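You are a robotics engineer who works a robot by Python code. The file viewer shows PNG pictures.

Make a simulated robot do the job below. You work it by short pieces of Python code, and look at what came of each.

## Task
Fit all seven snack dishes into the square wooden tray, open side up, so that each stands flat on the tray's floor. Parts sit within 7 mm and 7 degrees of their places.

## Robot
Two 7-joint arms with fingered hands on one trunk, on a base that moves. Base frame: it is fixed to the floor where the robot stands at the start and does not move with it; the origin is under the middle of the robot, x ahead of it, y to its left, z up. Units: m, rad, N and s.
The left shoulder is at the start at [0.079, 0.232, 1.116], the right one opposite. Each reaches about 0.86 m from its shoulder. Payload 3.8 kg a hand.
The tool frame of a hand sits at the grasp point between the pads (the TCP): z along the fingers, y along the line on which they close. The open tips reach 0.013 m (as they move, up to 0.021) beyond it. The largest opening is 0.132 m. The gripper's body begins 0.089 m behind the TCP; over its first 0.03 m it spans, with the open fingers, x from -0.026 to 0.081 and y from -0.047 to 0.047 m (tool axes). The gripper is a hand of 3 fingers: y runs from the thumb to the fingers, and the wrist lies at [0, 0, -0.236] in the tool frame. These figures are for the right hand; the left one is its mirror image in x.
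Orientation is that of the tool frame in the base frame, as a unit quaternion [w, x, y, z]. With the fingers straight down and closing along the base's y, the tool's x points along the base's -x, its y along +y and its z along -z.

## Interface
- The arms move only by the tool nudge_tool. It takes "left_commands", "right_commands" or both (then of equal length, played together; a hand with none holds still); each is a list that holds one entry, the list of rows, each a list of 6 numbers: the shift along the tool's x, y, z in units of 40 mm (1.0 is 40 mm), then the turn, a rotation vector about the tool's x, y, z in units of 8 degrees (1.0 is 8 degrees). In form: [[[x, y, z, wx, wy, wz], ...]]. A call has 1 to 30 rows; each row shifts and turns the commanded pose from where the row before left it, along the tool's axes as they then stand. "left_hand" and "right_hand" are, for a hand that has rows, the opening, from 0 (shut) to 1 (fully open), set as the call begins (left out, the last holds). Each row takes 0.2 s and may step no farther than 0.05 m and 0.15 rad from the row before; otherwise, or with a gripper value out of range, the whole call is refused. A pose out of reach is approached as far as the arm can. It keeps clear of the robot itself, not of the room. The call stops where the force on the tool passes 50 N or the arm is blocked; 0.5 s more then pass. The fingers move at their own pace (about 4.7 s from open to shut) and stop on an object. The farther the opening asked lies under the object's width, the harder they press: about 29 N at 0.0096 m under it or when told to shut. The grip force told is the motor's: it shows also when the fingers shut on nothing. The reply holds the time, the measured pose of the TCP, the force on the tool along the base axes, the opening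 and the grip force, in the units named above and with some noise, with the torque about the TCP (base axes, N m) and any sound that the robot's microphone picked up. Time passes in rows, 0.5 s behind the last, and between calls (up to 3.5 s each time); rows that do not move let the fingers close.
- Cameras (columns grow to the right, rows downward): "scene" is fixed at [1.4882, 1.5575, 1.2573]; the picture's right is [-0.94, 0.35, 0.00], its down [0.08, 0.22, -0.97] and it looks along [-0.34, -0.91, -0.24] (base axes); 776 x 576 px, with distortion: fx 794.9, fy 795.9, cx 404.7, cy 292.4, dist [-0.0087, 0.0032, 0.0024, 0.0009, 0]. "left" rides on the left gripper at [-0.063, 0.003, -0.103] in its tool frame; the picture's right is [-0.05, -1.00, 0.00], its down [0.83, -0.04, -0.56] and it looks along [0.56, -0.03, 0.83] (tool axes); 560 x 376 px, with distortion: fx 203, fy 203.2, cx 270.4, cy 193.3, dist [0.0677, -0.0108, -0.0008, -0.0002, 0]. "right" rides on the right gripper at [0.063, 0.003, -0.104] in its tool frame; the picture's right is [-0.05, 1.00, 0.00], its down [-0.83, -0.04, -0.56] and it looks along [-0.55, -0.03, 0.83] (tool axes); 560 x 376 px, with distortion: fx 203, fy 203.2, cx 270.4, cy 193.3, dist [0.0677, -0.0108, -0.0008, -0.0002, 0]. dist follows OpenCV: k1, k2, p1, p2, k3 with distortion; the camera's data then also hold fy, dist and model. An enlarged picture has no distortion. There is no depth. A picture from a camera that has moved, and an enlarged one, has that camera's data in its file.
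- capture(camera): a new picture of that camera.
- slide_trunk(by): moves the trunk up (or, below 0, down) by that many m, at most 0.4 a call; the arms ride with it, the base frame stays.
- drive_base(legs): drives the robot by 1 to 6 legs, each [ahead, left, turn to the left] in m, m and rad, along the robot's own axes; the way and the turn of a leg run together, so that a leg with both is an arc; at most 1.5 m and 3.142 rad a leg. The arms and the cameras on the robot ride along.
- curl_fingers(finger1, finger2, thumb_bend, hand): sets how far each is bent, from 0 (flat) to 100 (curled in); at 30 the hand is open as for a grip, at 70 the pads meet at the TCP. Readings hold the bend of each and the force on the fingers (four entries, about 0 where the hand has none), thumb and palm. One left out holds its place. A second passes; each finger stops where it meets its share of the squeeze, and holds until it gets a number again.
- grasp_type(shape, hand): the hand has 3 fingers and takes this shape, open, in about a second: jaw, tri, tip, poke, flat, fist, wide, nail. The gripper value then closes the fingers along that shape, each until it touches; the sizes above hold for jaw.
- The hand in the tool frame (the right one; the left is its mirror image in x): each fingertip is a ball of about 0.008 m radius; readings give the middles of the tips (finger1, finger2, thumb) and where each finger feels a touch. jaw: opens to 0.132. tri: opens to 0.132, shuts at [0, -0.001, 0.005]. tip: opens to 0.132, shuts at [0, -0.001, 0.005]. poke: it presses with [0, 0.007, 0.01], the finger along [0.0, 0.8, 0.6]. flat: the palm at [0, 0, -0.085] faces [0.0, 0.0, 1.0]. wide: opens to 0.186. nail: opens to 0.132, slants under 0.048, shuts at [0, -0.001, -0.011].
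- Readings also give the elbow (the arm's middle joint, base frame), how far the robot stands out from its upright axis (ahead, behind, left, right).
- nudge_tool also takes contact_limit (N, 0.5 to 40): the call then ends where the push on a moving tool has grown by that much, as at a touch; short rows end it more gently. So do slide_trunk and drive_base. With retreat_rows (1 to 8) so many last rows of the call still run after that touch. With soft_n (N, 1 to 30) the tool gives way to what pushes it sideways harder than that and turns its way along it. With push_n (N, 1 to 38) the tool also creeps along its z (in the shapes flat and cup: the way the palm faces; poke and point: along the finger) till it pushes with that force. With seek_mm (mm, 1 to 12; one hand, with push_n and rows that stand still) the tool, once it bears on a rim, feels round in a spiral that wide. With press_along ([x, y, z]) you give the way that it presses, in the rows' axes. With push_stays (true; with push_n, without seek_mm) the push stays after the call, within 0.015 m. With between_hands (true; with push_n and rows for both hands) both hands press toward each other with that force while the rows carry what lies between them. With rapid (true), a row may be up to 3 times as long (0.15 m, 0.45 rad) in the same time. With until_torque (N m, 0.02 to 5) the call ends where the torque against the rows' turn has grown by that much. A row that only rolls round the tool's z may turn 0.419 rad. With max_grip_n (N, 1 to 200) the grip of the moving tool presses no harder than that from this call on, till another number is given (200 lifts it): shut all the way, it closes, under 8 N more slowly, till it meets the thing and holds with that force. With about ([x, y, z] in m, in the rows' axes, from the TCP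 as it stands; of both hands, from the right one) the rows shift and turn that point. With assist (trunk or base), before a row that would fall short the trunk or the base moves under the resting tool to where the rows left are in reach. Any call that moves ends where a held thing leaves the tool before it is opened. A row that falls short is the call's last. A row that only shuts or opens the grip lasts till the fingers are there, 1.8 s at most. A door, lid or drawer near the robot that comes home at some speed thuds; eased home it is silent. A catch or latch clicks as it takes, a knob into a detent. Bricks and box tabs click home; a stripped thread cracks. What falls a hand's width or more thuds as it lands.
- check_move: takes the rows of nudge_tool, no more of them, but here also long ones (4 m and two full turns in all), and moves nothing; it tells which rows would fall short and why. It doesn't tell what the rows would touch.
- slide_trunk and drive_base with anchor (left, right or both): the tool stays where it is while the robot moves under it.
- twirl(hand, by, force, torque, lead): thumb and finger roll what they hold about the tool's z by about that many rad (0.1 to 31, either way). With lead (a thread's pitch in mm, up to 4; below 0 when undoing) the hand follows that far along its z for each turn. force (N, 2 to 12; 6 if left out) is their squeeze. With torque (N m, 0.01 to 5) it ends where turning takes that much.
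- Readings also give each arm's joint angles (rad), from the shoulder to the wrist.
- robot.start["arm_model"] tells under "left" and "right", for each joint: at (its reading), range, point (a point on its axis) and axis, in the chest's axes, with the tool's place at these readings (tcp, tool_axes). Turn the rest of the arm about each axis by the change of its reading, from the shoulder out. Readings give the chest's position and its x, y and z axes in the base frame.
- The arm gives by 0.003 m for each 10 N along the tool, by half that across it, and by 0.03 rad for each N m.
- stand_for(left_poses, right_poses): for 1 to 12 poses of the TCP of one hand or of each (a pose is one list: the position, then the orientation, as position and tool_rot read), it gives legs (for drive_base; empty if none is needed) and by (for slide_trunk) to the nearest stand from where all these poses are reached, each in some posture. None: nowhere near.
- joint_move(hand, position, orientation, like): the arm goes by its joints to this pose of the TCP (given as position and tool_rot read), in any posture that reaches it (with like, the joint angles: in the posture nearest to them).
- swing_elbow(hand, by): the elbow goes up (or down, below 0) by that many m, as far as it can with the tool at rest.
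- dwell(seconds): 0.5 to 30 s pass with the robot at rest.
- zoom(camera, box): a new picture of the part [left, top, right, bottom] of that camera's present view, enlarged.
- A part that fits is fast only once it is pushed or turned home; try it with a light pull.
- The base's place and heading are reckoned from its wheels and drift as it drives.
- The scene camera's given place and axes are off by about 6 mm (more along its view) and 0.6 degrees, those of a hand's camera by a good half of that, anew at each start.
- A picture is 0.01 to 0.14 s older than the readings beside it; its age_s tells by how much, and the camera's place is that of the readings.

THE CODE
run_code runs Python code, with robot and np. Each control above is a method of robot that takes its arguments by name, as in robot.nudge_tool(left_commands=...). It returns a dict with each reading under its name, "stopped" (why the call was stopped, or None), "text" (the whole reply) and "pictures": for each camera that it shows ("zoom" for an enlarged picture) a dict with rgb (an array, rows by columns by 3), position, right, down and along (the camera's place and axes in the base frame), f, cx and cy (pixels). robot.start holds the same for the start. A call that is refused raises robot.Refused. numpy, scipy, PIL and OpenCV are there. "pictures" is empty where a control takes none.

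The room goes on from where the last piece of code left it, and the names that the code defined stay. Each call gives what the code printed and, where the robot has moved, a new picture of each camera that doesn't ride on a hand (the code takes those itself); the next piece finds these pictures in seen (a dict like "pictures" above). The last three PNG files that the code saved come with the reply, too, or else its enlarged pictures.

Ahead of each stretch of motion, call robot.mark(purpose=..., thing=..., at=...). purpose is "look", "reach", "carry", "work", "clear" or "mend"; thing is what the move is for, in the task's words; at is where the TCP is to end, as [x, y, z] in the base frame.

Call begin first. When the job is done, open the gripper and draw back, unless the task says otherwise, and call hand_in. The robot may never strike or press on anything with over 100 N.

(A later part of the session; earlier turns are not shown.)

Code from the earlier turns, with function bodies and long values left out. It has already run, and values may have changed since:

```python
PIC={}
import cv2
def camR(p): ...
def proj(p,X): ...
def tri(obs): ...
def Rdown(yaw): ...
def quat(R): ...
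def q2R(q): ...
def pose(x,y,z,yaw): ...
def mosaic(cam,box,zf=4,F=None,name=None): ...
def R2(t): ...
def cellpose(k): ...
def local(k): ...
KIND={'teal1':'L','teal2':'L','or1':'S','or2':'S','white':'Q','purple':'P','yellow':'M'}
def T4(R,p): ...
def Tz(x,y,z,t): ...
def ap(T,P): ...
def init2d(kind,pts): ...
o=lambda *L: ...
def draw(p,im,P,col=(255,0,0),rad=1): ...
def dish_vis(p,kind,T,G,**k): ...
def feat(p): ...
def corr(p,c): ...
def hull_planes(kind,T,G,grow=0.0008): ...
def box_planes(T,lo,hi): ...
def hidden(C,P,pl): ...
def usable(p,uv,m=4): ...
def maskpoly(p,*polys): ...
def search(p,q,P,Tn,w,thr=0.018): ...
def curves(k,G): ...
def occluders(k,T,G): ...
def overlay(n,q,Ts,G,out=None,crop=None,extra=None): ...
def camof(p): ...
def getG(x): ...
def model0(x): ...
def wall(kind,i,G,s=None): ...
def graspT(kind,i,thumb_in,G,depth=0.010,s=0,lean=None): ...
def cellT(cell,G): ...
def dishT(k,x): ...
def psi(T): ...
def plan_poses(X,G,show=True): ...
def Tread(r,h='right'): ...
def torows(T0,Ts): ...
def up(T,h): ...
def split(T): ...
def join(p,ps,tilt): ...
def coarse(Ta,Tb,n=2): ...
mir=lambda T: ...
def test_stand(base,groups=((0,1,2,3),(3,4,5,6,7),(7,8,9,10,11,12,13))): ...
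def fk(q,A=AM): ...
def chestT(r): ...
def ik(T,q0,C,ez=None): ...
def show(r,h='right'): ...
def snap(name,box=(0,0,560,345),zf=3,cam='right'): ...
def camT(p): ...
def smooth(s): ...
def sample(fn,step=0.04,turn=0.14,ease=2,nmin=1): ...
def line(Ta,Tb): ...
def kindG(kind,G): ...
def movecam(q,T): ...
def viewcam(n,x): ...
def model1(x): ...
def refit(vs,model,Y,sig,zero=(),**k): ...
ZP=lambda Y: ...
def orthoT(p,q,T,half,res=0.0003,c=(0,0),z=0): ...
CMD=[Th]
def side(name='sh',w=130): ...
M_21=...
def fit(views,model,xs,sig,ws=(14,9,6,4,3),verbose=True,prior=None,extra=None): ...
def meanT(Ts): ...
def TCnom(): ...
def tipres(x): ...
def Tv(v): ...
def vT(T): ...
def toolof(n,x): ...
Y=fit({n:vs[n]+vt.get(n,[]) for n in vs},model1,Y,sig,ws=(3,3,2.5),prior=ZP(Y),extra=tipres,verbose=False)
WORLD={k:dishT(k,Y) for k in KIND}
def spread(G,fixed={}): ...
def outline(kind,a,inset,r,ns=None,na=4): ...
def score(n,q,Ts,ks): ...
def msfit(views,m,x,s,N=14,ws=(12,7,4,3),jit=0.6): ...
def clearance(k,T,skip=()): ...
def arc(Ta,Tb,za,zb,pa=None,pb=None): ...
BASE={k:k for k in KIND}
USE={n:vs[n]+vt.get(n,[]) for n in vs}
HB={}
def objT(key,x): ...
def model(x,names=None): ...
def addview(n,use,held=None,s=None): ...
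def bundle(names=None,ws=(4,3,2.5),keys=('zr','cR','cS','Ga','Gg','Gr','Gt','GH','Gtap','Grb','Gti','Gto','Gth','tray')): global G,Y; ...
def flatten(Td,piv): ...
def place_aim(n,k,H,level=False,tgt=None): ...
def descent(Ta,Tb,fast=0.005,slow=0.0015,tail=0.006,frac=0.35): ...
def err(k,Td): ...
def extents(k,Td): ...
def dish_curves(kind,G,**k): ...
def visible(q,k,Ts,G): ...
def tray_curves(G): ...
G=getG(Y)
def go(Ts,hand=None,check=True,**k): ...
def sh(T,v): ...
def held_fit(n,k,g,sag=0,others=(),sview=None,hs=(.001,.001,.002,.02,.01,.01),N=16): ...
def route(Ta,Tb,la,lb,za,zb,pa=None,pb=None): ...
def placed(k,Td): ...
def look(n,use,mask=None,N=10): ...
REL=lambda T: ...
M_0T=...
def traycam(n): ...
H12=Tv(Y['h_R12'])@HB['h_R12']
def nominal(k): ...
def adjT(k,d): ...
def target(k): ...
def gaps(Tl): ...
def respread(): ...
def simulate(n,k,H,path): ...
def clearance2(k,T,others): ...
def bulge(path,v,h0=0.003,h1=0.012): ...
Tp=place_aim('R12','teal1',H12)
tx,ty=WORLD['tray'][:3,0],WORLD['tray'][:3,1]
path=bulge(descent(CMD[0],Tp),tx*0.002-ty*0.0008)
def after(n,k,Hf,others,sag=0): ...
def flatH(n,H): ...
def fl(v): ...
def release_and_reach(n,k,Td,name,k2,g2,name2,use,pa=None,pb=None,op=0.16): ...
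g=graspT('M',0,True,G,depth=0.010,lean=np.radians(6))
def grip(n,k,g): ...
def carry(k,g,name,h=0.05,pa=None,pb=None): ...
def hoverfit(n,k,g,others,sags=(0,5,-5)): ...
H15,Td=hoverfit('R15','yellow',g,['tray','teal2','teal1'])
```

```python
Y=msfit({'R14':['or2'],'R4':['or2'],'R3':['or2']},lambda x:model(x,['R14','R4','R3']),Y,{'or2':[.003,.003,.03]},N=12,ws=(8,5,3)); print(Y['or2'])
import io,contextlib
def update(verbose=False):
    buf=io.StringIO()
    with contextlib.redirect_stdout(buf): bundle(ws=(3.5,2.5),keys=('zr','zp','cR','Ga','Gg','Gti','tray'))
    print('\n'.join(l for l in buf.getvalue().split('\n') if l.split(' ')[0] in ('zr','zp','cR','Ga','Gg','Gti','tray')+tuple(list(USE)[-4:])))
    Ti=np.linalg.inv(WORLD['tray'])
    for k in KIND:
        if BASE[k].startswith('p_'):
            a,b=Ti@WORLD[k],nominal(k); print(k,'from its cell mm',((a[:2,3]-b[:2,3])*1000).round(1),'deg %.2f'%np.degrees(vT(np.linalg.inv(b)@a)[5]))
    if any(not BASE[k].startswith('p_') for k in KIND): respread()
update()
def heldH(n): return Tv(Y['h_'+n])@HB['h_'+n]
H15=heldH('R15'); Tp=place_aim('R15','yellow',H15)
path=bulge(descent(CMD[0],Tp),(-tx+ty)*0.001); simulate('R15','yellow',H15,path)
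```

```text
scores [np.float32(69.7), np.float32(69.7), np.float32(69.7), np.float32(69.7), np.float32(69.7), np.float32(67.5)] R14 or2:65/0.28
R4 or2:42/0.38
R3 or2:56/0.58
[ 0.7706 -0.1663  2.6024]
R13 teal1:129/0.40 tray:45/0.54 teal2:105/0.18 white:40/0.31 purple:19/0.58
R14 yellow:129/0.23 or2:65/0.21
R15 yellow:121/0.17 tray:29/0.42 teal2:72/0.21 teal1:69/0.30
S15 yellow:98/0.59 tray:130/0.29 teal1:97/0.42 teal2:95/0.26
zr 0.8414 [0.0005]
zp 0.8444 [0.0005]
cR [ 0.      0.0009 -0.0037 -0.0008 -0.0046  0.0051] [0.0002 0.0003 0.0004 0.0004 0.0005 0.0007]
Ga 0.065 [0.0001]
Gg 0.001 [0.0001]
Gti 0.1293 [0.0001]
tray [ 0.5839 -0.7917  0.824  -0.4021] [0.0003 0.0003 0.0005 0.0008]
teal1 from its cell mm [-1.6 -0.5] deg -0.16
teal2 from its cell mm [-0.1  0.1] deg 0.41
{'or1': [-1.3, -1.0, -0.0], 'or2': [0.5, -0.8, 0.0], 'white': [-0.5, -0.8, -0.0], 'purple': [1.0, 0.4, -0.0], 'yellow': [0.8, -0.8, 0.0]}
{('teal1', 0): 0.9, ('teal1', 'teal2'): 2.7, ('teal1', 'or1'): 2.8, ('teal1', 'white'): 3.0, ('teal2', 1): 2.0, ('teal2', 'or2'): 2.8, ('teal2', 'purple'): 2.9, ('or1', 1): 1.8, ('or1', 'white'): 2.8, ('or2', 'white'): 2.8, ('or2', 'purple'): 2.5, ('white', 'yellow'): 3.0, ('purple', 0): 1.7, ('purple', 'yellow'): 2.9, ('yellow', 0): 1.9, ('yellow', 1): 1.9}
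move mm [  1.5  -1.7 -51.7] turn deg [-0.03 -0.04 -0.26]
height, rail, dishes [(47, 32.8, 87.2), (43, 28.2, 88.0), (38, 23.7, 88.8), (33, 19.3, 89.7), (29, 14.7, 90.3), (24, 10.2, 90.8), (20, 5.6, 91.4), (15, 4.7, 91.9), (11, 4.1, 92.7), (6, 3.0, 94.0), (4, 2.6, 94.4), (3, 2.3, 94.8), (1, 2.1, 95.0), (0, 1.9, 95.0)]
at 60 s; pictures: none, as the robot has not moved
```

```python
robot.mark(purpose='carry',thing='yellow snack dish',at=fl(Tp[:3,3]))
r=go(path,contact_limit=5)
H16,Td=after('R16','yellow',flatH('R15',H15),['tray','teal2','teal1'])
```

```text
t 63.0 stopped: None | p [ 0.623  -0.8797  0.8373] psi 112.39 tilt [ 6.09 -0.08] | F [-0.5, -0.5, -1.6] M [0.01, 0.03, 0.02] | w 0.0019 grip 29.4 [12.3, 12.8, 0.0, 0.1, 24.8, 0.0] | q [1.593, 1.712, -1.651, 0.995, -1.166, 1.183, 0.773] chest [0.2072, -0.1774, 1.0991]
    {'right_touch': [[0.0123, 0.0021, 0.0043], [-0.0118, 0.0021, 0.0037], [-0.0005, -0.0024, 0.0029]], "right joints allow a turn about the tool's z of": [2.269, -3.665]}
    rows 14 off aim mm [1.1 2.7 0.3] deg [ 0.12 -0.07 -0.05]
scores [np.float32(53.9), np.float32(53.9), np.float32(53.9), np.float32(53.9), np.float32(53.9), np.float32(53.9)] R16 yellow:119/0.12
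scores [np.float32(36.7), np.float32(34.7), np.float32(33.4), np.float32(32.8), np.float32(31.3), np.float32(31.3)] R16 tray:26/0.55 teal2:47/0.46 teal1:43/0.34
h [-0.      0.     -0.0003 -0.0026  0.0002 -0.0012] sd [0.0001 0.0001 0.0004 0.0047 0.0059 0.0011] view [-0.0006  0.0005 -0.0023 -0.0009  0.0016  0.0008]
pinch in dish frame [-0.0004 -0.0259 -0.0126] dish tilt (about its x,y) deg [-0.312  -0.1295]
yellow off its aim in the tray frame: mm [-0.5 -1.   1.3] deg [0.13 0.32 0.41]
   rim min [  18.8 -131.3   20.2] max [129.5 -19.9  20.8]
   bottom min [  22.9 -127.2  -11.8] max [125.3 -24.1 -11.2]
at 63 s; pictures: scene, R16.png, sh.png
```

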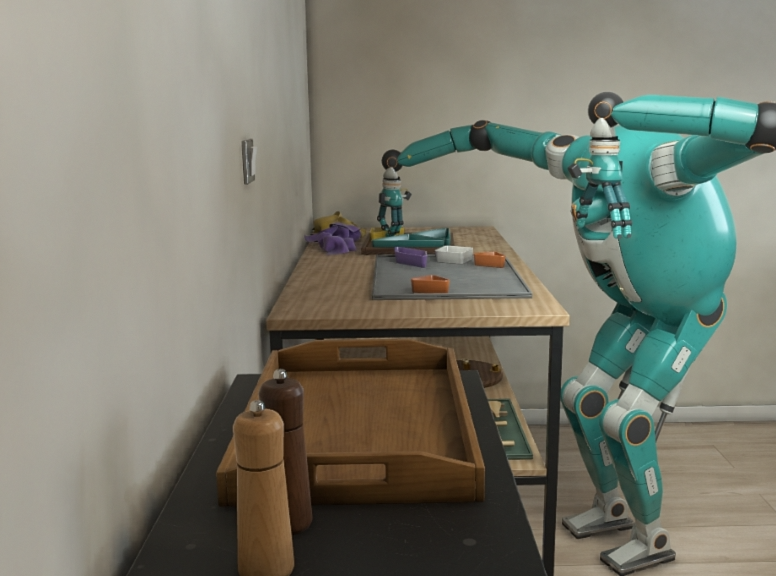

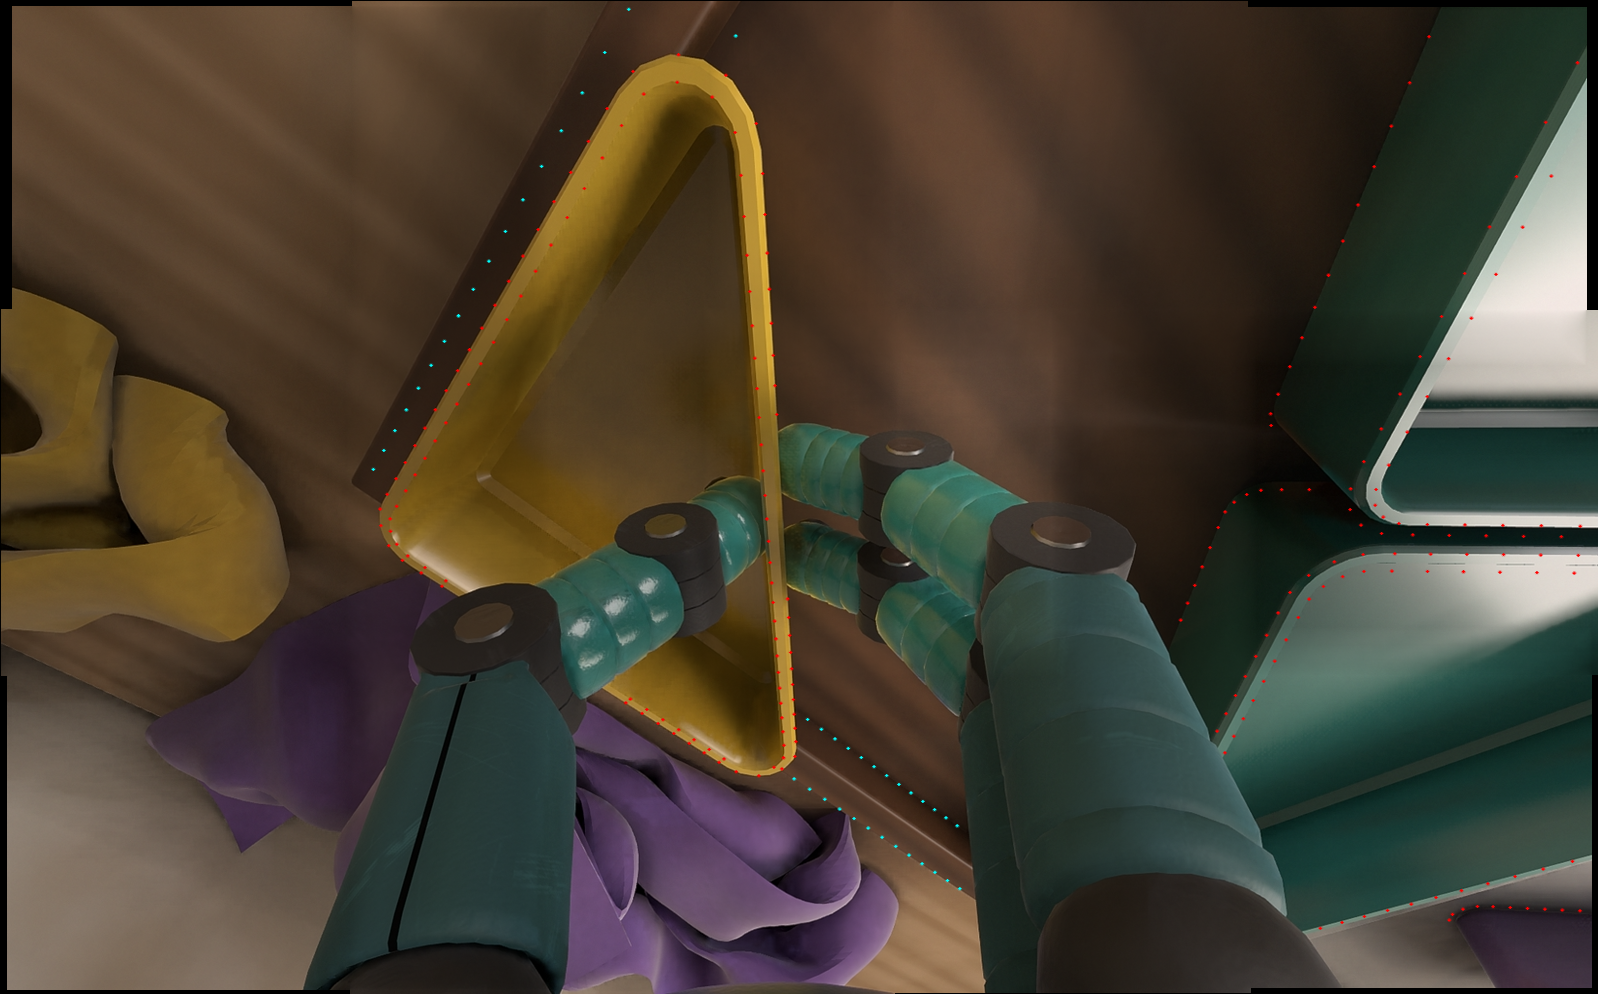

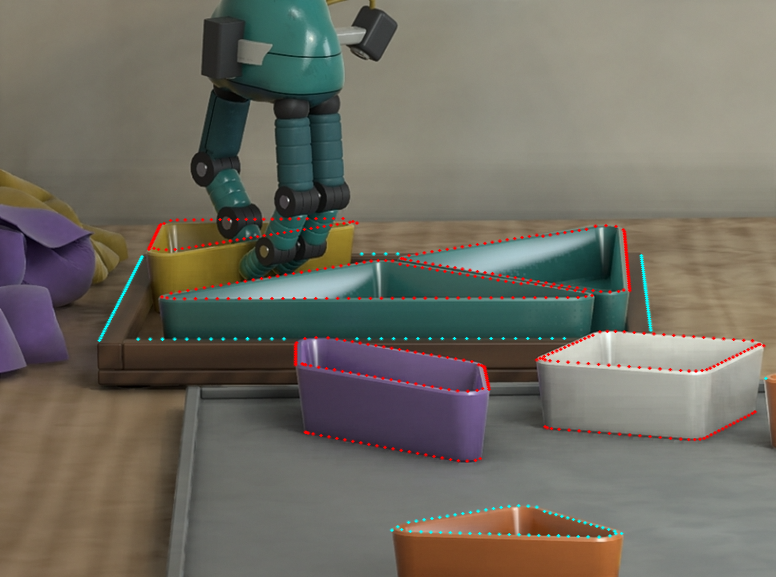

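```python
def viewfit(n,others,Ts=None,N=40):
    """the camera's true place: coarse grid over its shift, then the edge fit"""
    x=dict(Y); x['v'+n]=np.zeros(6); m=lambda x:(G,{n:(viewcam(n,x),Ts(x) if Ts else dict(WORLD))})
    q,T=m(x)[1][n]; P=[];Tn=[]
    for k in others:
        a,b,_,ok=visible(q,k,T,G); ok&=usable(PIC[n],proj(q,a))&(((a-q['position'])@q['along'])>0.02); P.append(a[ok]);Tn.append(b[ok])
    P=np.vstack(P);Tn=np.vstack(Tn); uv=proj(q,P); t=proj(q,P+Tn*2e-4)-uv; t/=np.linalg.norm(t,axis=1)[:,None]+1e-12; nn=np.c_[t[:,1],-t[:,0]]
    gr=np.arange(-4,4.01,0.5)/1000; cand=[]
    for d in np.array(np.meshgrid(gr,gr,gr)).reshape(3,-1).T:
        S=(proj(q,P-camR(q).T@d)[:,None,:]+nn[:,None,:]*np.array([-2.5,2.5])[None,:,None]).astype(np.float32)
        v=cv2.remap(feat(PIC[n]),S[...,0],S[...,1],cv2.INTER_LINEAR,borderMode=cv2.BORDER_REPLICATE)
        cand.append((float(np.minimum(np.linalg.norm(v[:,1]-v[:,0],axis=1),0.5).sum()),tuple(d)))
    cand.sort(reverse=True); best=[]
    for j,(sc,d) in enumerate(cand[:12]):
        xs=dict(x); xs['v'+n]=np.r_[d,0,0,0]; xx=fit({n:list(others)},m,xs,{'v'+n:[.0015]*3+[.0015]*3},ws=(5,3,2.5),verbose=False,prior=x)
        best.append((float(score(n,*m(xx)[1][n],others)),j,xx['v'+n]))
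    best.sort(reverse=True); print('view scores',[round(b[0],1) for b in best[:5]],best[0][2]); Y['v'+n]=best[0][2]
def held_fit(n,k,g,sag=0,others=(),sview=None,hs=(.001,.001,.002,.02,.01,.01),N=16):
    H0=Tv(np.r_[0,0,0.004,np.radians(sag),0,0])@Tv(np.r_[0,0,-0.004,0,0,0])@np.linalg.inv(g)
    def m(x):
        Ts=dict(WORLD); Ts[k]=toolof(n,x)@Tv(x['h'])@H0
        V={n:(viewcam(n,x),Ts)}
        if sview: V[sview]=(viewcam(sview,x),Ts)
        return G,V
    x=dict(Y); x['h']=np.zeros(6); x['v'+n]=np.zeros(6); Y['v'+n]=np.zeros(6)
    x=msfit({n:[k]},m,x,{'h':list(hs)},N=N); H=Tv(x['h'])@H0
    if others: viewfit(n,others,lambda x:{**WORLD,k:toolof(n,x)@H}); x['v'+n]=Y['v'+n]
    V=m(x)[1]; Td=V[n][1][k]
    if others:
        overlay(n,*V[n],G,out=n+'.png')
        if sview: overlay(sview,*V[sview],G,out='sh.png')
        print('pinch in dish frame',ap(np.linalg.inv(H),[0,0,0.004]),'dish tilt (about its x,y) deg',np.degrees([np.arcsin(Td[2,1]),-np.arcsin(Td[2,0])]),'tool vs aim mm',((toolof(n,Y)[:3,3]-CMD[0][:3,3])*1000).round(1))
    return H,Td
def look(n,use,mask=None):
    snap(n); maskpoly(PIC[n],*(mask or M_21)); addview(n,use); viewfit(n,use)
    overlay(n,*model(Y,[n])[1][n],G,out=n+'.png'); print('tool vs aim',vT(np.linalg.inv(CMD[0])@toolof(n,Y)))
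H16,Td=held_fit('R16','yellow',np.linalg.inv(H16),others=['tray','teal2','teal1','purple'],sview='S16',N=3); err('yellow',Td); extents('yellow',Td)
```

```text
scores [np.float32(53.9), np.float32(53.9), np.float32(53.9)] R16 yellow:119/0.14
view scores [49.3, 49.3, 49.2, 49.2, 49.2] [ 0.0006  0.0019  0.     -0.0017  0.0019  0.0012]
pinch in dish frame [-0.0004 -0.0259 -0.0127] dish tilt (about its x,y) deg [-0.3527 -0.1103] tool vs aim mm [-0.2  1.5 -1. ]
yellow off its aim in the tray frame: mm [0.6 1.4 0.1] deg [0.17 0.33 0.4 ]
   rim min [  20.  -128.8   19. ] max [130.7 -17.4  19.6]
   bottom min [  24.  -124.7  -13. ] max [126.5 -21.6 -12.4]
at 63 s; pictures: R16.png, sh.png
```

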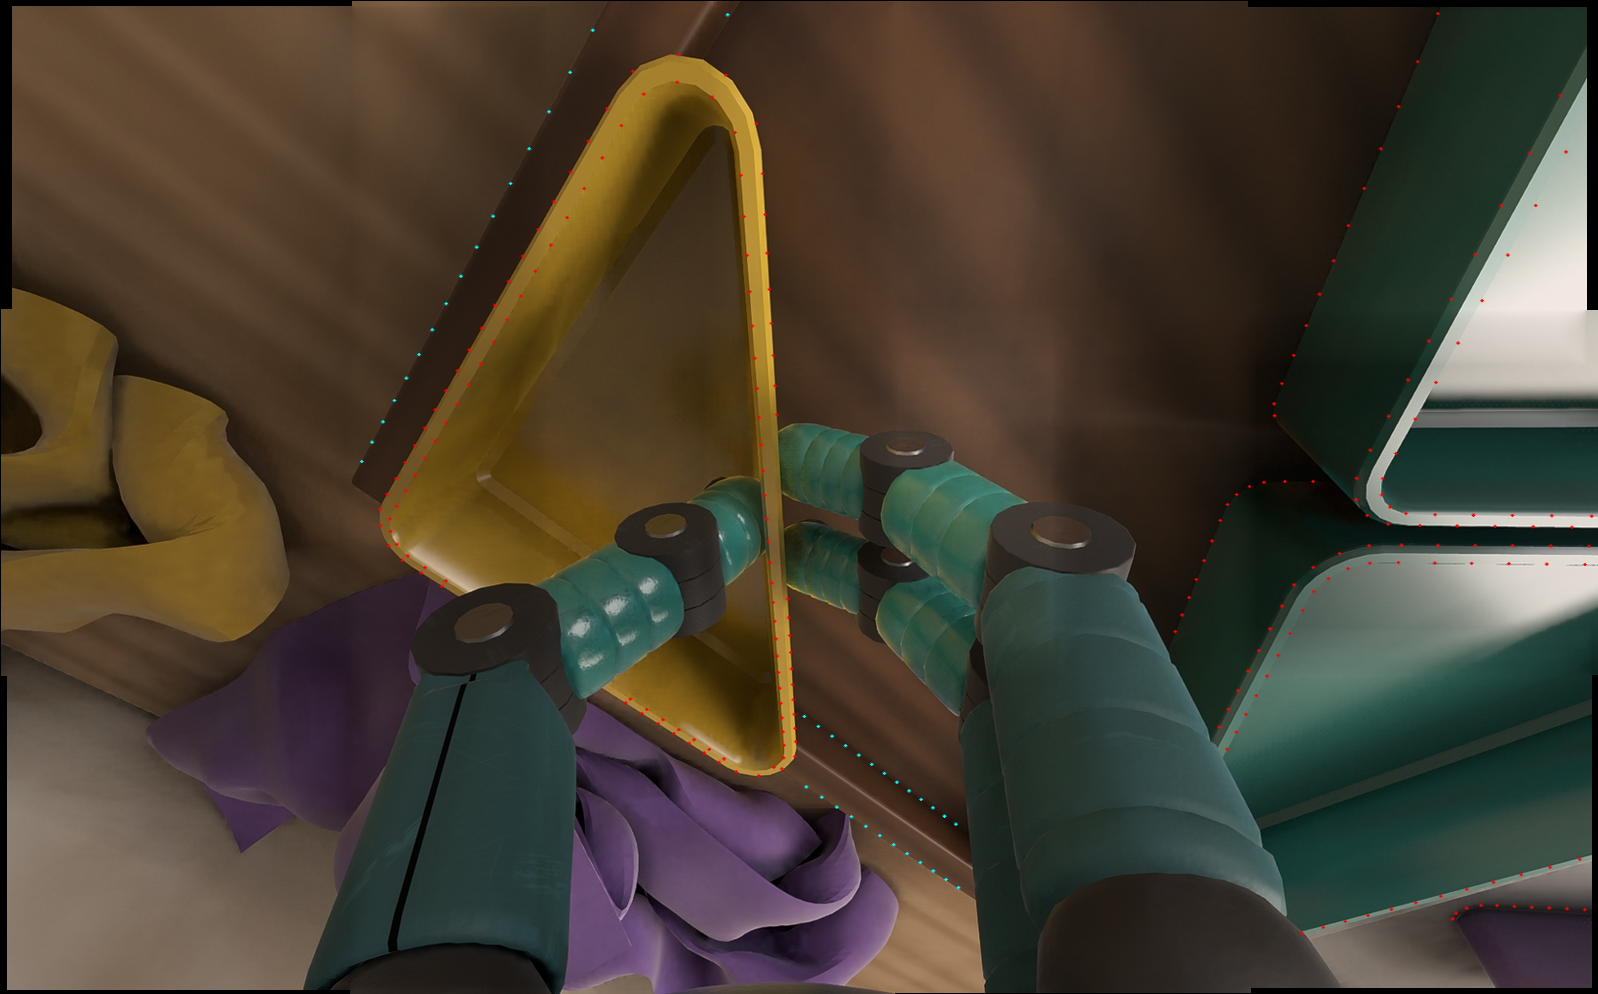

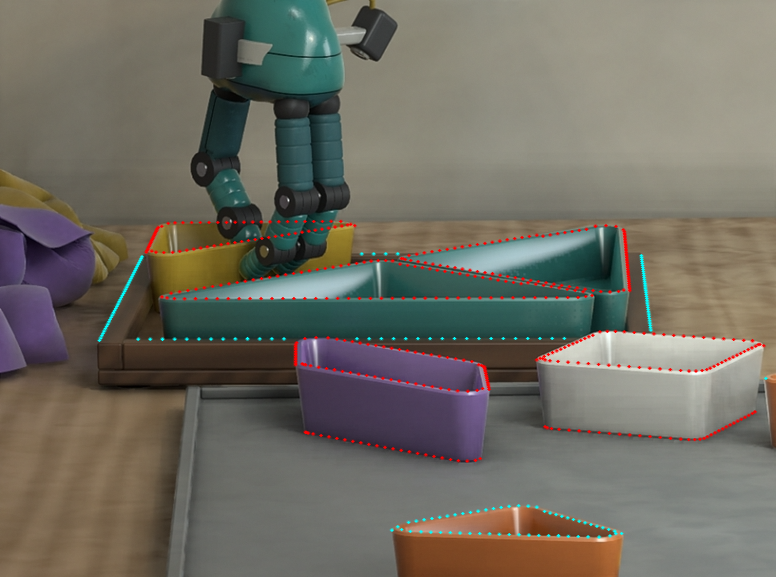

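```python
def handpts(w):
    P=[]; an=np.linspace(0,2*np.pi,16,endpoint=False)
    sp=np.array([[np.cos(a)*np.cos(b),np.sin(a)*np.cos(b),np.sin(b)] for a in an for b in np.linspace(-1.3,1.55,7)])
    out={}
    for nm,x,sg,ko,ku,kr,hw in(('f1',.012,1,.0165,.014,.0078,.0095),('f2',-.012,1,.0165,.014,.0078,.0095),('th',0,-1,.012,.0185,.009,.010)):
        tip=np.array([x,sg*(w/2+0.008),0.0047]); kn=tip+[0,sg*ko,-ku]
        P=[tip*(1-s)+kn*s+sp*0.008 for s in(0,.35,.7)]+[kn+np.c_[np.full(16,d),kr*np.cos(an),kr*np.sin(an)] for d in(-hw,0,hw)]
        out[nm]=np.vstack(P)
    return out
def handclear(T,k,Tk,W,w):
    hp=handpts(w); o={}
    P=ap(T,np.vstack(list(hp.values())))
    for k2,T2 in W.items():
        if k2!=k: o[k2]=min(((P@A.T-d).max(1)).min() for A,d in (occluders(k2,T2,G) if k2=='tray' else [hull_planes(KIND[k2],T2,G,0)]))
    kk=min(o,key=o.get)
    Pt=ap(np.linalg.inv(Tk)@T,hp['th']); Pt=Pt[Pt[:,2]<0.001]; A,d=hull_planes(KIND[k],np.eye(4),G,0); ins=-(Pt@A[:-2].T-d[:-2]).max()-G['t']
    return kk,round(float(o[kk])*1000,1),'thumb to own walls',round(float(ins)*1000,1)
W=dict(WORLD); W['yellow']=target('yellow')
for k,i,ss in(('purple',0,(0.02,0.028,0.036)),('or2',2,(-0.01,-0.005,0,0.005,0.01)),('white',2,(-0.015,-0.008,0,0.008,0.015)),('or1',0,(0,))):
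    for s in ss:
        gg=graspT(KIND[k],i,True,G,depth=0.009,s=s,lean=np.radians(4))
        print(k,s,'place',handclear(target(k)@gg,k,target(k),W,0.017),'pick',handclear(WORLD[k]@gg,k,WORLD[k],W,0.0215))
    W[k]=target(k)
```

```text
purple 0.02 place ('teal2', -1.7, 'thumb to own walls', 6.6) pick ('white', 31.4, 'thumb to own walls', 8.9)
purple 0.028 place ('teal2', 2.1, 'thumb to own walls', 6.6) pick ('white', 39.0, 'thumb to own walls', 8.9)
purple 0.036 place ('teal2', 6.9, 'thumb to own walls', 6.6) pick ('white', 46.5, 'thumb to own walls', 8.9)
or2 -0.01 place ('teal1', 1.8, 'thumb to own walls', 6.6) pick ('or1', 270.9, 'thumb to own walls', 7.7)
or2 -0.005 place ('teal1', 6.1, 'thumb to own walls', 6.6) pick ('or1', 275.3, 'thumb to own walls', 8.9)
or2 0 place ('purple', 9.3, 'thumb to own walls', 6.6) pick ('or1', 279.7, 'thumb to own walls', 8.9)
or2 0.005 place ('purple', 7.4, 'thumb to own walls', 6.6) pick ('or1', 284.1, 'thumb to own walls', 8.9)
or2 0.01 place ('purple', 5.5, 'thumb to own walls', 6.6) pick ('or1', 288.5, 'thumb to own walls', 6.2)
white -0.015 place ('teal1', 10.4, 'thumb to own walls', 6.6) pick ('tray', 37.3, 'thumb to own walls', 8.9)
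white -0.008 place ('tray', 10.2, 'thumb to own walls', 6.6) pick ('tray', 34.6, 'thumb to own walls', 8.9)
white 0 place ('tray', 7.1, 'thumb to own walls', 6.6) pick ('tray', 31.6, 'thumb to own walls', 8.9)
white 0.008 place ('tray', 4.3, 'thumb to own walls', 6.6) pick ('tray', 28.5, 'thumb to own walls', 8.9)
white 0.015 place ('tray', 3.1, 'thumb to own walls', 6.6) pick ('tray', 25.8, 'thumb to own walls', 8.9)
or1 0 place ('tray', 2.9, 'thumb to own walls', 6.6) pick ('tray', 172.2, 'thumb to own walls', 8.9)
at 63 s; pictures: none, as the robot has not moved
```

```python
T=sh(CMD[0],-ty*0.0017-tx*0.0002)@Tz(0,0,0,np.radians(0.3))
robot.mark(purpose='carry',thing='yellow snack dish',at=fl(T[:3,3]))
r=go([T])
H17,Td=after('R17','yellow',H16,['tray','teal2','teal1','purple'])
e=np.linalg.inv(target('yellow'))@Td; assert np.linalg.norm(e[:3,3])<0.002
g=graspT('P',0,True,G,depth=0.009,s=0.034,lean=np.radians(4.5))
r=release_and_reach('R17','yellow',Td,'yellow snack dish','purple',g,'purple snack dish',['yellow','tray','teal2','teal1','purple'])
look('R18',['purple','white','or1']); side()
```

```text
t 63.7 stopped: None | p [ 0.6204 -0.8828  0.8381] psi 111.95 tilt [6.05 0.12] | F [-1.1, -0.4, -2.2] M [0.03, 0.02, 0.01] | w 0.0019 grip 29.5 [12.4, 12.7, 0.1, 0.0, 24.7, 0.1] | q [1.592, 1.714, -1.651, 0.993, -1.166, 1.187, 0.777] chest [0.2072, -0.1775, 1.0991]
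    {'right_touch': [[0.0125, 0.002, 0.004], [-0.0114, 0.0018, 0.0033], [0.0008, -0.002, 0.0029]], "right joints allow a turn about the tool's z of": [2.269, -3.665]}
    rows 1 off aim mm [-0.7  1.1  1.1] deg [0.08 0.17 0.08]
scores [np.float32(53.6), np.float32(53.6), np.float32(53.6), np.float32(53.6), np.float32(53.6), np.float32(53.6)] R17 yellow:119/0.18
view scores [47.1, 47.0, 47.0, 46.5, 46.5] [-0.0008  0.0007 -0.0005  0.      0.0013  0.0022]
pinch in dish frame [-0.0004 -0.0258 -0.0128] dish tilt (about its x,y) deg [-0.8959 -0.0465] tool vs aim mm [-1.1  1.3  0.3]
yellow off its aim in the tray frame: mm [-0.5 -1.   1.3] deg [ 0.6   0.67 -0.19]
   rim min [  18.5 -131.    19.7] max [129.5 -20.2  21. ]
   bottom min [  22.4 -126.6  -12.2] max [125.1 -24.1 -11. ]
t 65.3 stopped: None | p [ 0.6195 -0.8819  0.8379] psi 111.95 tilt [5.94 0.1 ] | F [-1.2, -0.1, -0.7] M [-0.01, 0.02, 0.04] | w 0.0225 grip 0.0 [0.1, 0.0, 0.0, 0.1, 0.0, 0.0] | q [1.593, 1.716, -1.649, 0.993, -1.166, 1.189, 0.777] chest [0.2072, -0.1773, 1.0991]
    {"right joints allow a turn about the tool's z of": [2.269, -3.665]}
    rows 3 off aim mm [-1.6  2.  -0.3] deg [-0.03  0.15  0.09]
t 68.9 stopped: None | p [ 0.6736 -0.5588  0.839 ] psi 205.00 tilt [ 4.58 -0.06] | F [0.0, 0.7, 0.1] M [0.03, -0.01, -0.01] | w 0.0225 grip 0.0 [0.0, 0.1, 0.1, 0.0, 0.0, 0.1] | q [1.726, 1.6, -1.485, 1.789, -1.445, 1.201, 0.133] chest [0.2056, -0.1775, 1.0979]
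    {"right joints allow a turn about the tool's z of": [2.793, -3.142]}
    rows 16 off aim mm [-0.8  1.   1.9] deg [ 0.08 -0.08 -0.15]
view scores [77.3, 77.3, 77.3, 77.3, 77.3] [ 0.0004  0.0002  0.001   0.     -0.0006  0.0002]
tool vs aim [-0.0007 -0.0012 -0.0004  0.0002 -0.0016 -0.0021]
at 69 s; pictures: scene, R17.png, R18.png, sh.png
```

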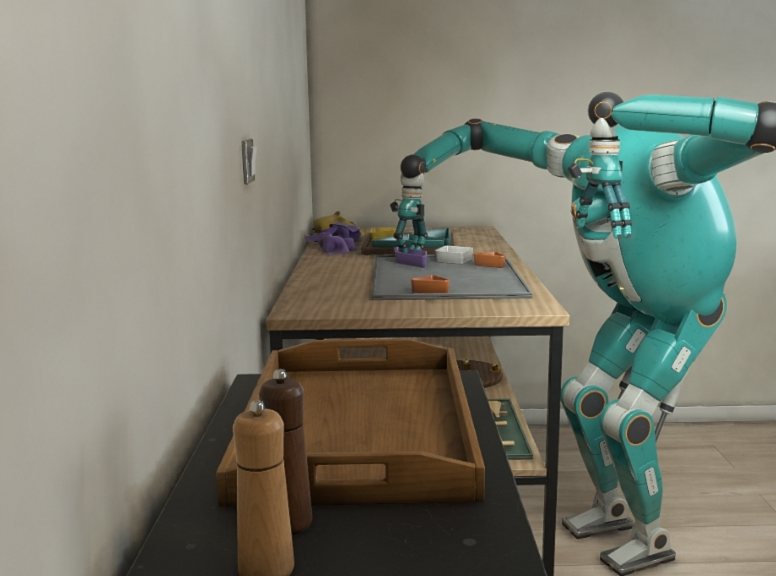

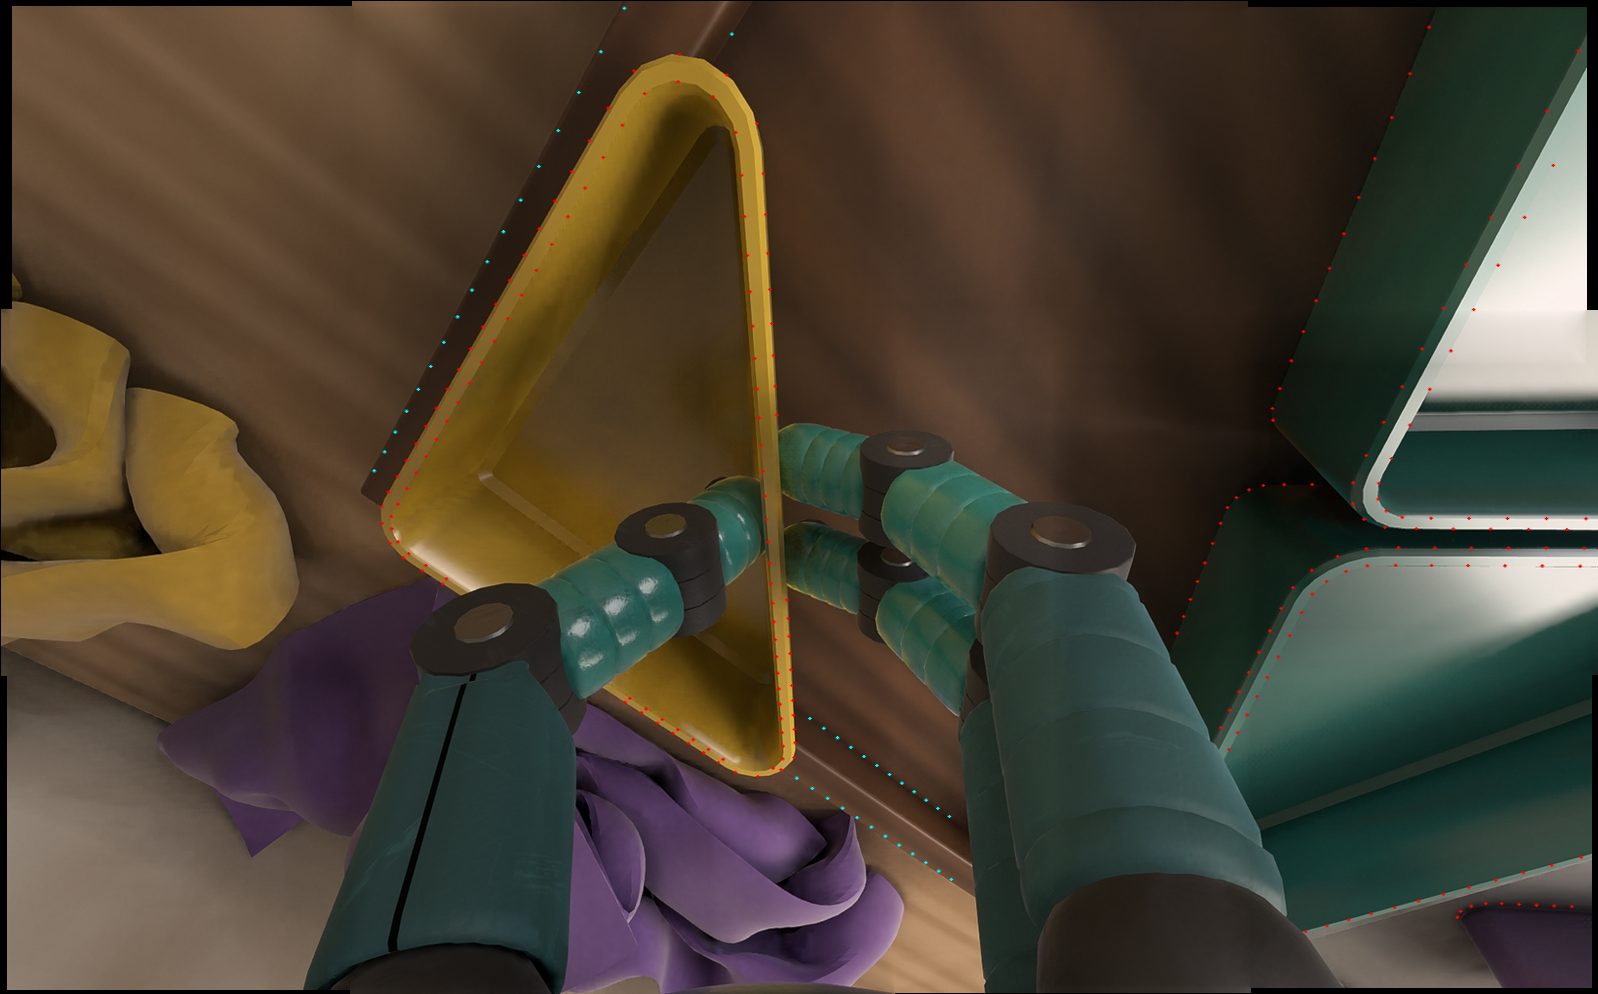

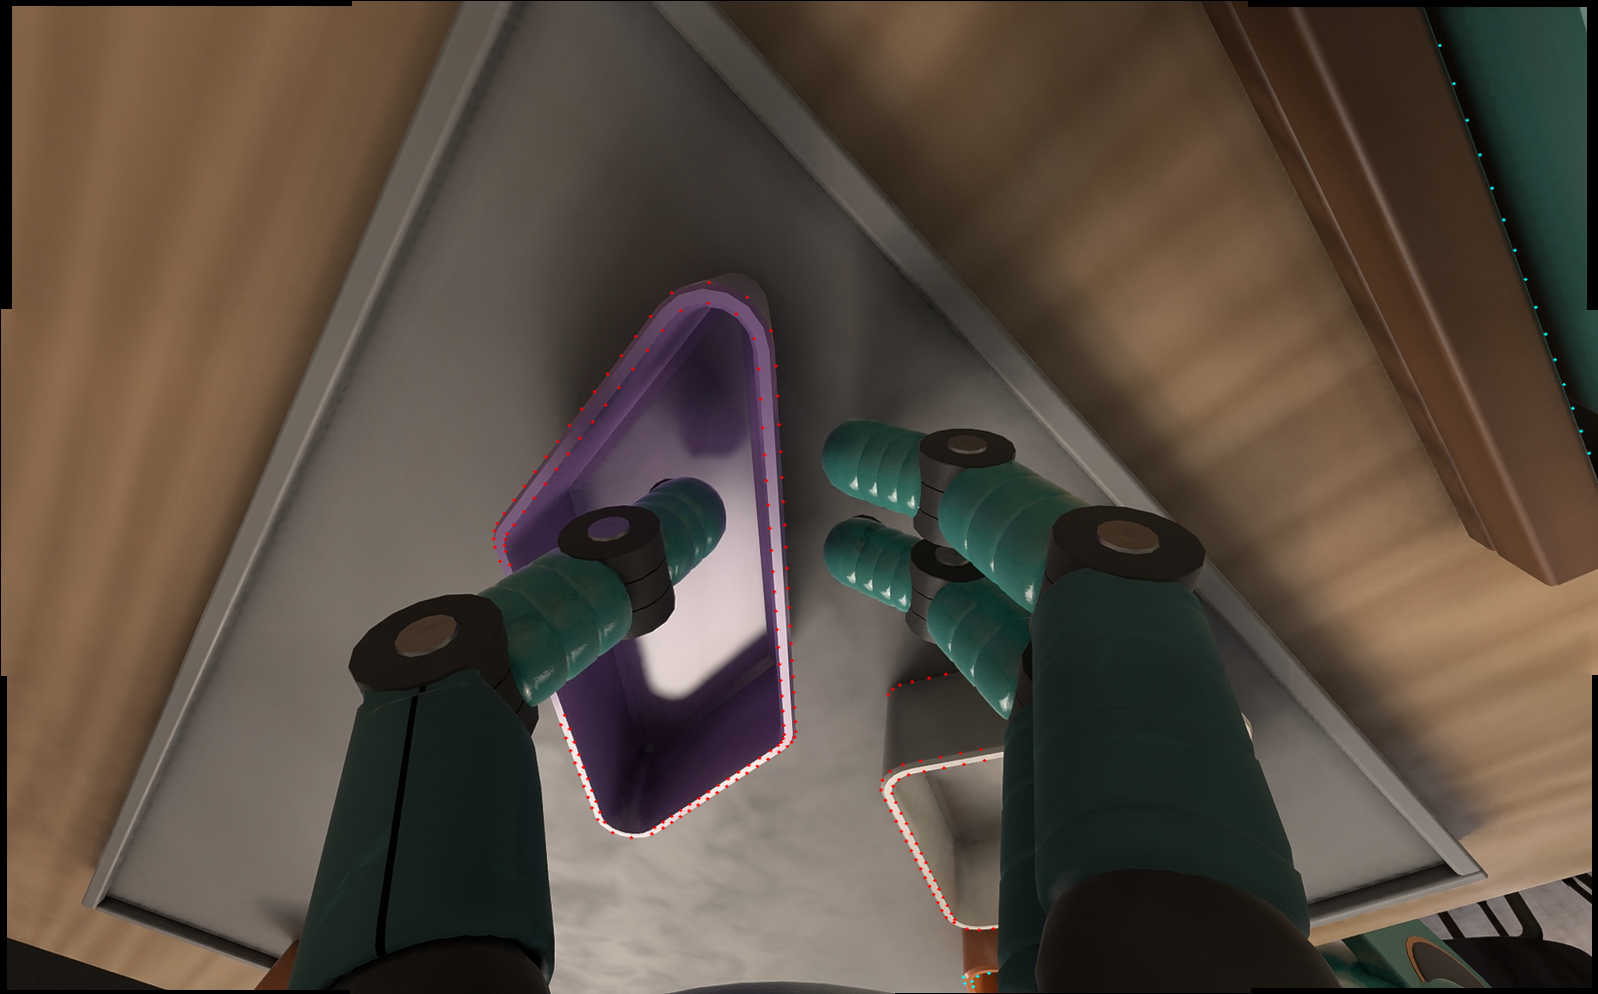

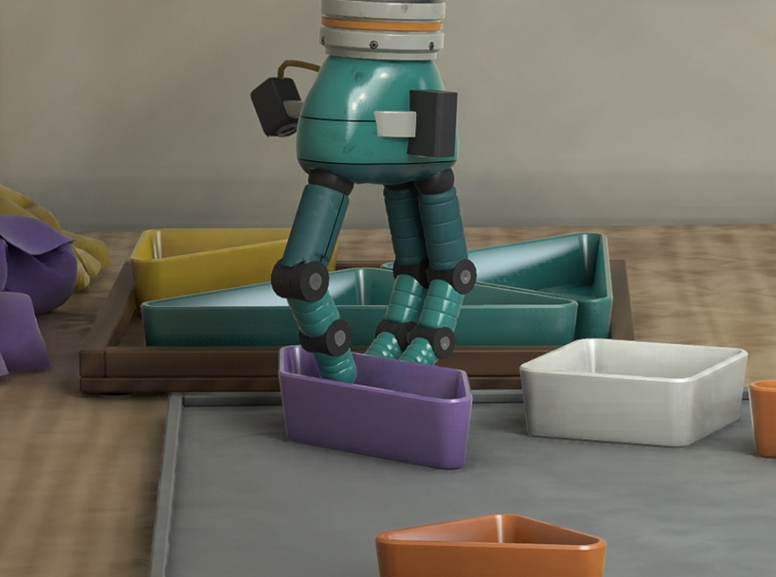

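```python
def carry(k,g,name,h=0.05,pa=None,pb=None,la=0.03,z=0.93):
    Tp=target(k)@g; Th=up(Tp,h)
    path=sample(route(CMD[0],Th,la,0.002,z,z-0.012,pa,pb),step=0.035,turn=0.135,ease=3)
    cl=[clearance(k,T@np.linalg.inv(g)) for T in path]; print(Tp[:3,3],psi(Tp),len(path),[(a,float(b)) for a,b in cl]); assert min(b for a,b in cl[1:])>8
    c=robot.check_move(right_commands=[torows(CMD[0],path+[Tp])])['text'].split('\n')[0]; assert 'every row' in c,c
    robot.mark(purpose='carry',thing=name,at=fl(Tp[:3,3]))
    return go(path)
respread()
r=grip('R18','purple',g)
r=carry('purple',g,'purple snack dish',h=0.06,la=0.04,z=0.935)
H19,Td=hoverfit('R19','purple',g,['tray','teal2','teal1','yellow','white'])
```

```text
{'or1': [-1.4, -1.0, -0.0], 'or2': [0.5, -0.8, 0.0], 'white': [-0.4, -0.9, -0.0], 'purple': [1.0, 0.0, 0.0]}
{('teal1', 0): 0.9, ('teal1', 'teal2'): 2.7, ('teal1', 'or1'): 2.8, ('teal1', 'white'): 3.2, ('teal2', 1): 2.0, ('teal2', 'or2'): 2.8, ('teal2', 'purple'): 3.1, ('or1', 1): 1.8, ('or1', 'white'): 2.8, ('or2', 'white'): 2.8, ('or2', 'purple'): 2.6, ('white', 'yellow'): 3.2, ('purple', 0): 1.8, ('purple', 'yellow'): 3.1, ('yellow', 0): 2.3, ('yellow', 1): 0.8}
t 70.2 stopped: None | p [ 0.6734 -0.56    0.8381] psi 204.84 tilt [ 4.58 -0.07] | F [-1.0, 0.8, -0.1] M [0.02, 0.0, 0.0] | w 0.0014 grip 10.6 [0.4, 0.9, 0.0, 0.0, 0.7, 0.0] | q [1.724, 1.604, -1.485, 1.789, -1.443, 1.201, 0.129] chest [0.2054, -0.1775, 1.0979]
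    {'left_mean force': [0.11, 0.13, 0.05], 'right_mean force': [0.11, -0.21, 0.15], 'right_touch': [[0.0122, 0.0002, 0.0056], [-0.0123, 0.001, 0.0049], [0.0004, -0.0028, 0.0029]], "right joints allow a turn about the tool's z of": [2.793, -3.142]}
    rows 4 off aim mm [0.1 0.3 1.4] deg [ 0.08 -0.07 -0.11]
t 70.9 stopped: None | p [ 0.6733 -0.5604  0.8384] psi 204.84 tilt [ 4.58 -0.07] | F [0.4, 0.6, -0.1] M [0.03, 0.01, -0.03] | w 0.0014 grip 28.9 [13.2, 12.8, 0.0, 0.0, 25.9, 0.0] | q [1.724, 1.604, -1.485, 1.789, -1.445, 1.201, 0.129] chest [0.2056, -0.1775, 1.0979]
    {'left_mean force': [-0.23, 0.27, -0.06], 'right_mean force': [-0.19, 0.45, 0.14], 'right_touch': [[0.0118, 0.0004, 0.0041], [-0.0104, 0.0007, 0.004], [-0.0003, -0.0009, 0.0024]], "right joints allow a turn about the tool's z of": [2.793, -3.142]}
    rows 1 off aim mm [ 0.  -0.1  1.7] deg [ 0.08 -0.07 -0.11]
[ 0.6466 -0.8199  0.8401] 156.975159237315 13 [('floor', 6.9), ('floor', 23.0), ('white', 28.3), ('white', 34.3), ('teal2', 38.1), ('teal2', 42.5), ('teal2', 44.7), ('teal2', 45.2), ('teal2', 44.1), ('yellow', 41.3), ('yellow', 37.3), ('yellow', 32.3), ('teal2', 26.0)]
t 73.9 stopped: None | p [ 0.6442 -0.8213  0.8999] psi 156.89 tilt [ 4.67 -0.21] | F [0.1, 0.2, -1.7] M [-0.04, 0.08, 0.0] | w 0.0018 grip 28.9 [13.6, 13.0, 0.1, 0.1, 26.2, 0.0] | q [1.663, 1.78, -1.475, 1.168, -1.25, 1.346, 0.159] chest [0.2074, -0.1772, 1.0986]
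    {'right_touch': [[0.0112, 0.0012, 0.0039], [-0.0121, 0.0016, 0.0044], [0.0001, -0.0023, 0.0033]], "right joints allow a turn about the tool's z of": [2.793, -3.142]}
    rows 13 off aim mm [-2.4 -1.4 -0.2] deg [ 0.17 -0.2   0.08]
scores [np.float32(48.6), np.float32(48.6), np.float32(48.6), np.float32(48.6), np.float32(48.6), np.float32(48.6)] R19 purple:119/0.27
scores [np.float32(49.0), np.float32(48.9), np.float32(48.4), np.float32(48.2), np.float32(44.7), np.float32(44.6)] R19 purple:120/0.27
scores [np.float32(48.7), np.float32(48.7), np.float32(48.7), np.float32(48.7), np.float32(48.7), np.float32(48.7)] R19 purple:119/0.28
scores [np.float32(48.7), np.float32(48.7), np.float32(48.7), np.float32(48.7), np.float32(48.7), np.float32(48.7)] R19 purple:119/0.31
view scores [148.5, 148.5, 148.5, 148.4, 148.4] [ 0.0012  0.0011  0.0005  0.0004 -0.0004  0.0005]
pinch in dish frame [ 0.0343 -0.0288 -0.0086] dish tilt (about its x,y) deg [-1.021  -2.4259] tool vs aim mm [-1.8 -1.1 -1.8]
purple off its aim in the tray frame: mm [-1.8 -1.1 56.5] deg [-2.43  1.02 -0.06]
at 74 s; pictures: scene, R19.png, sh.png
```

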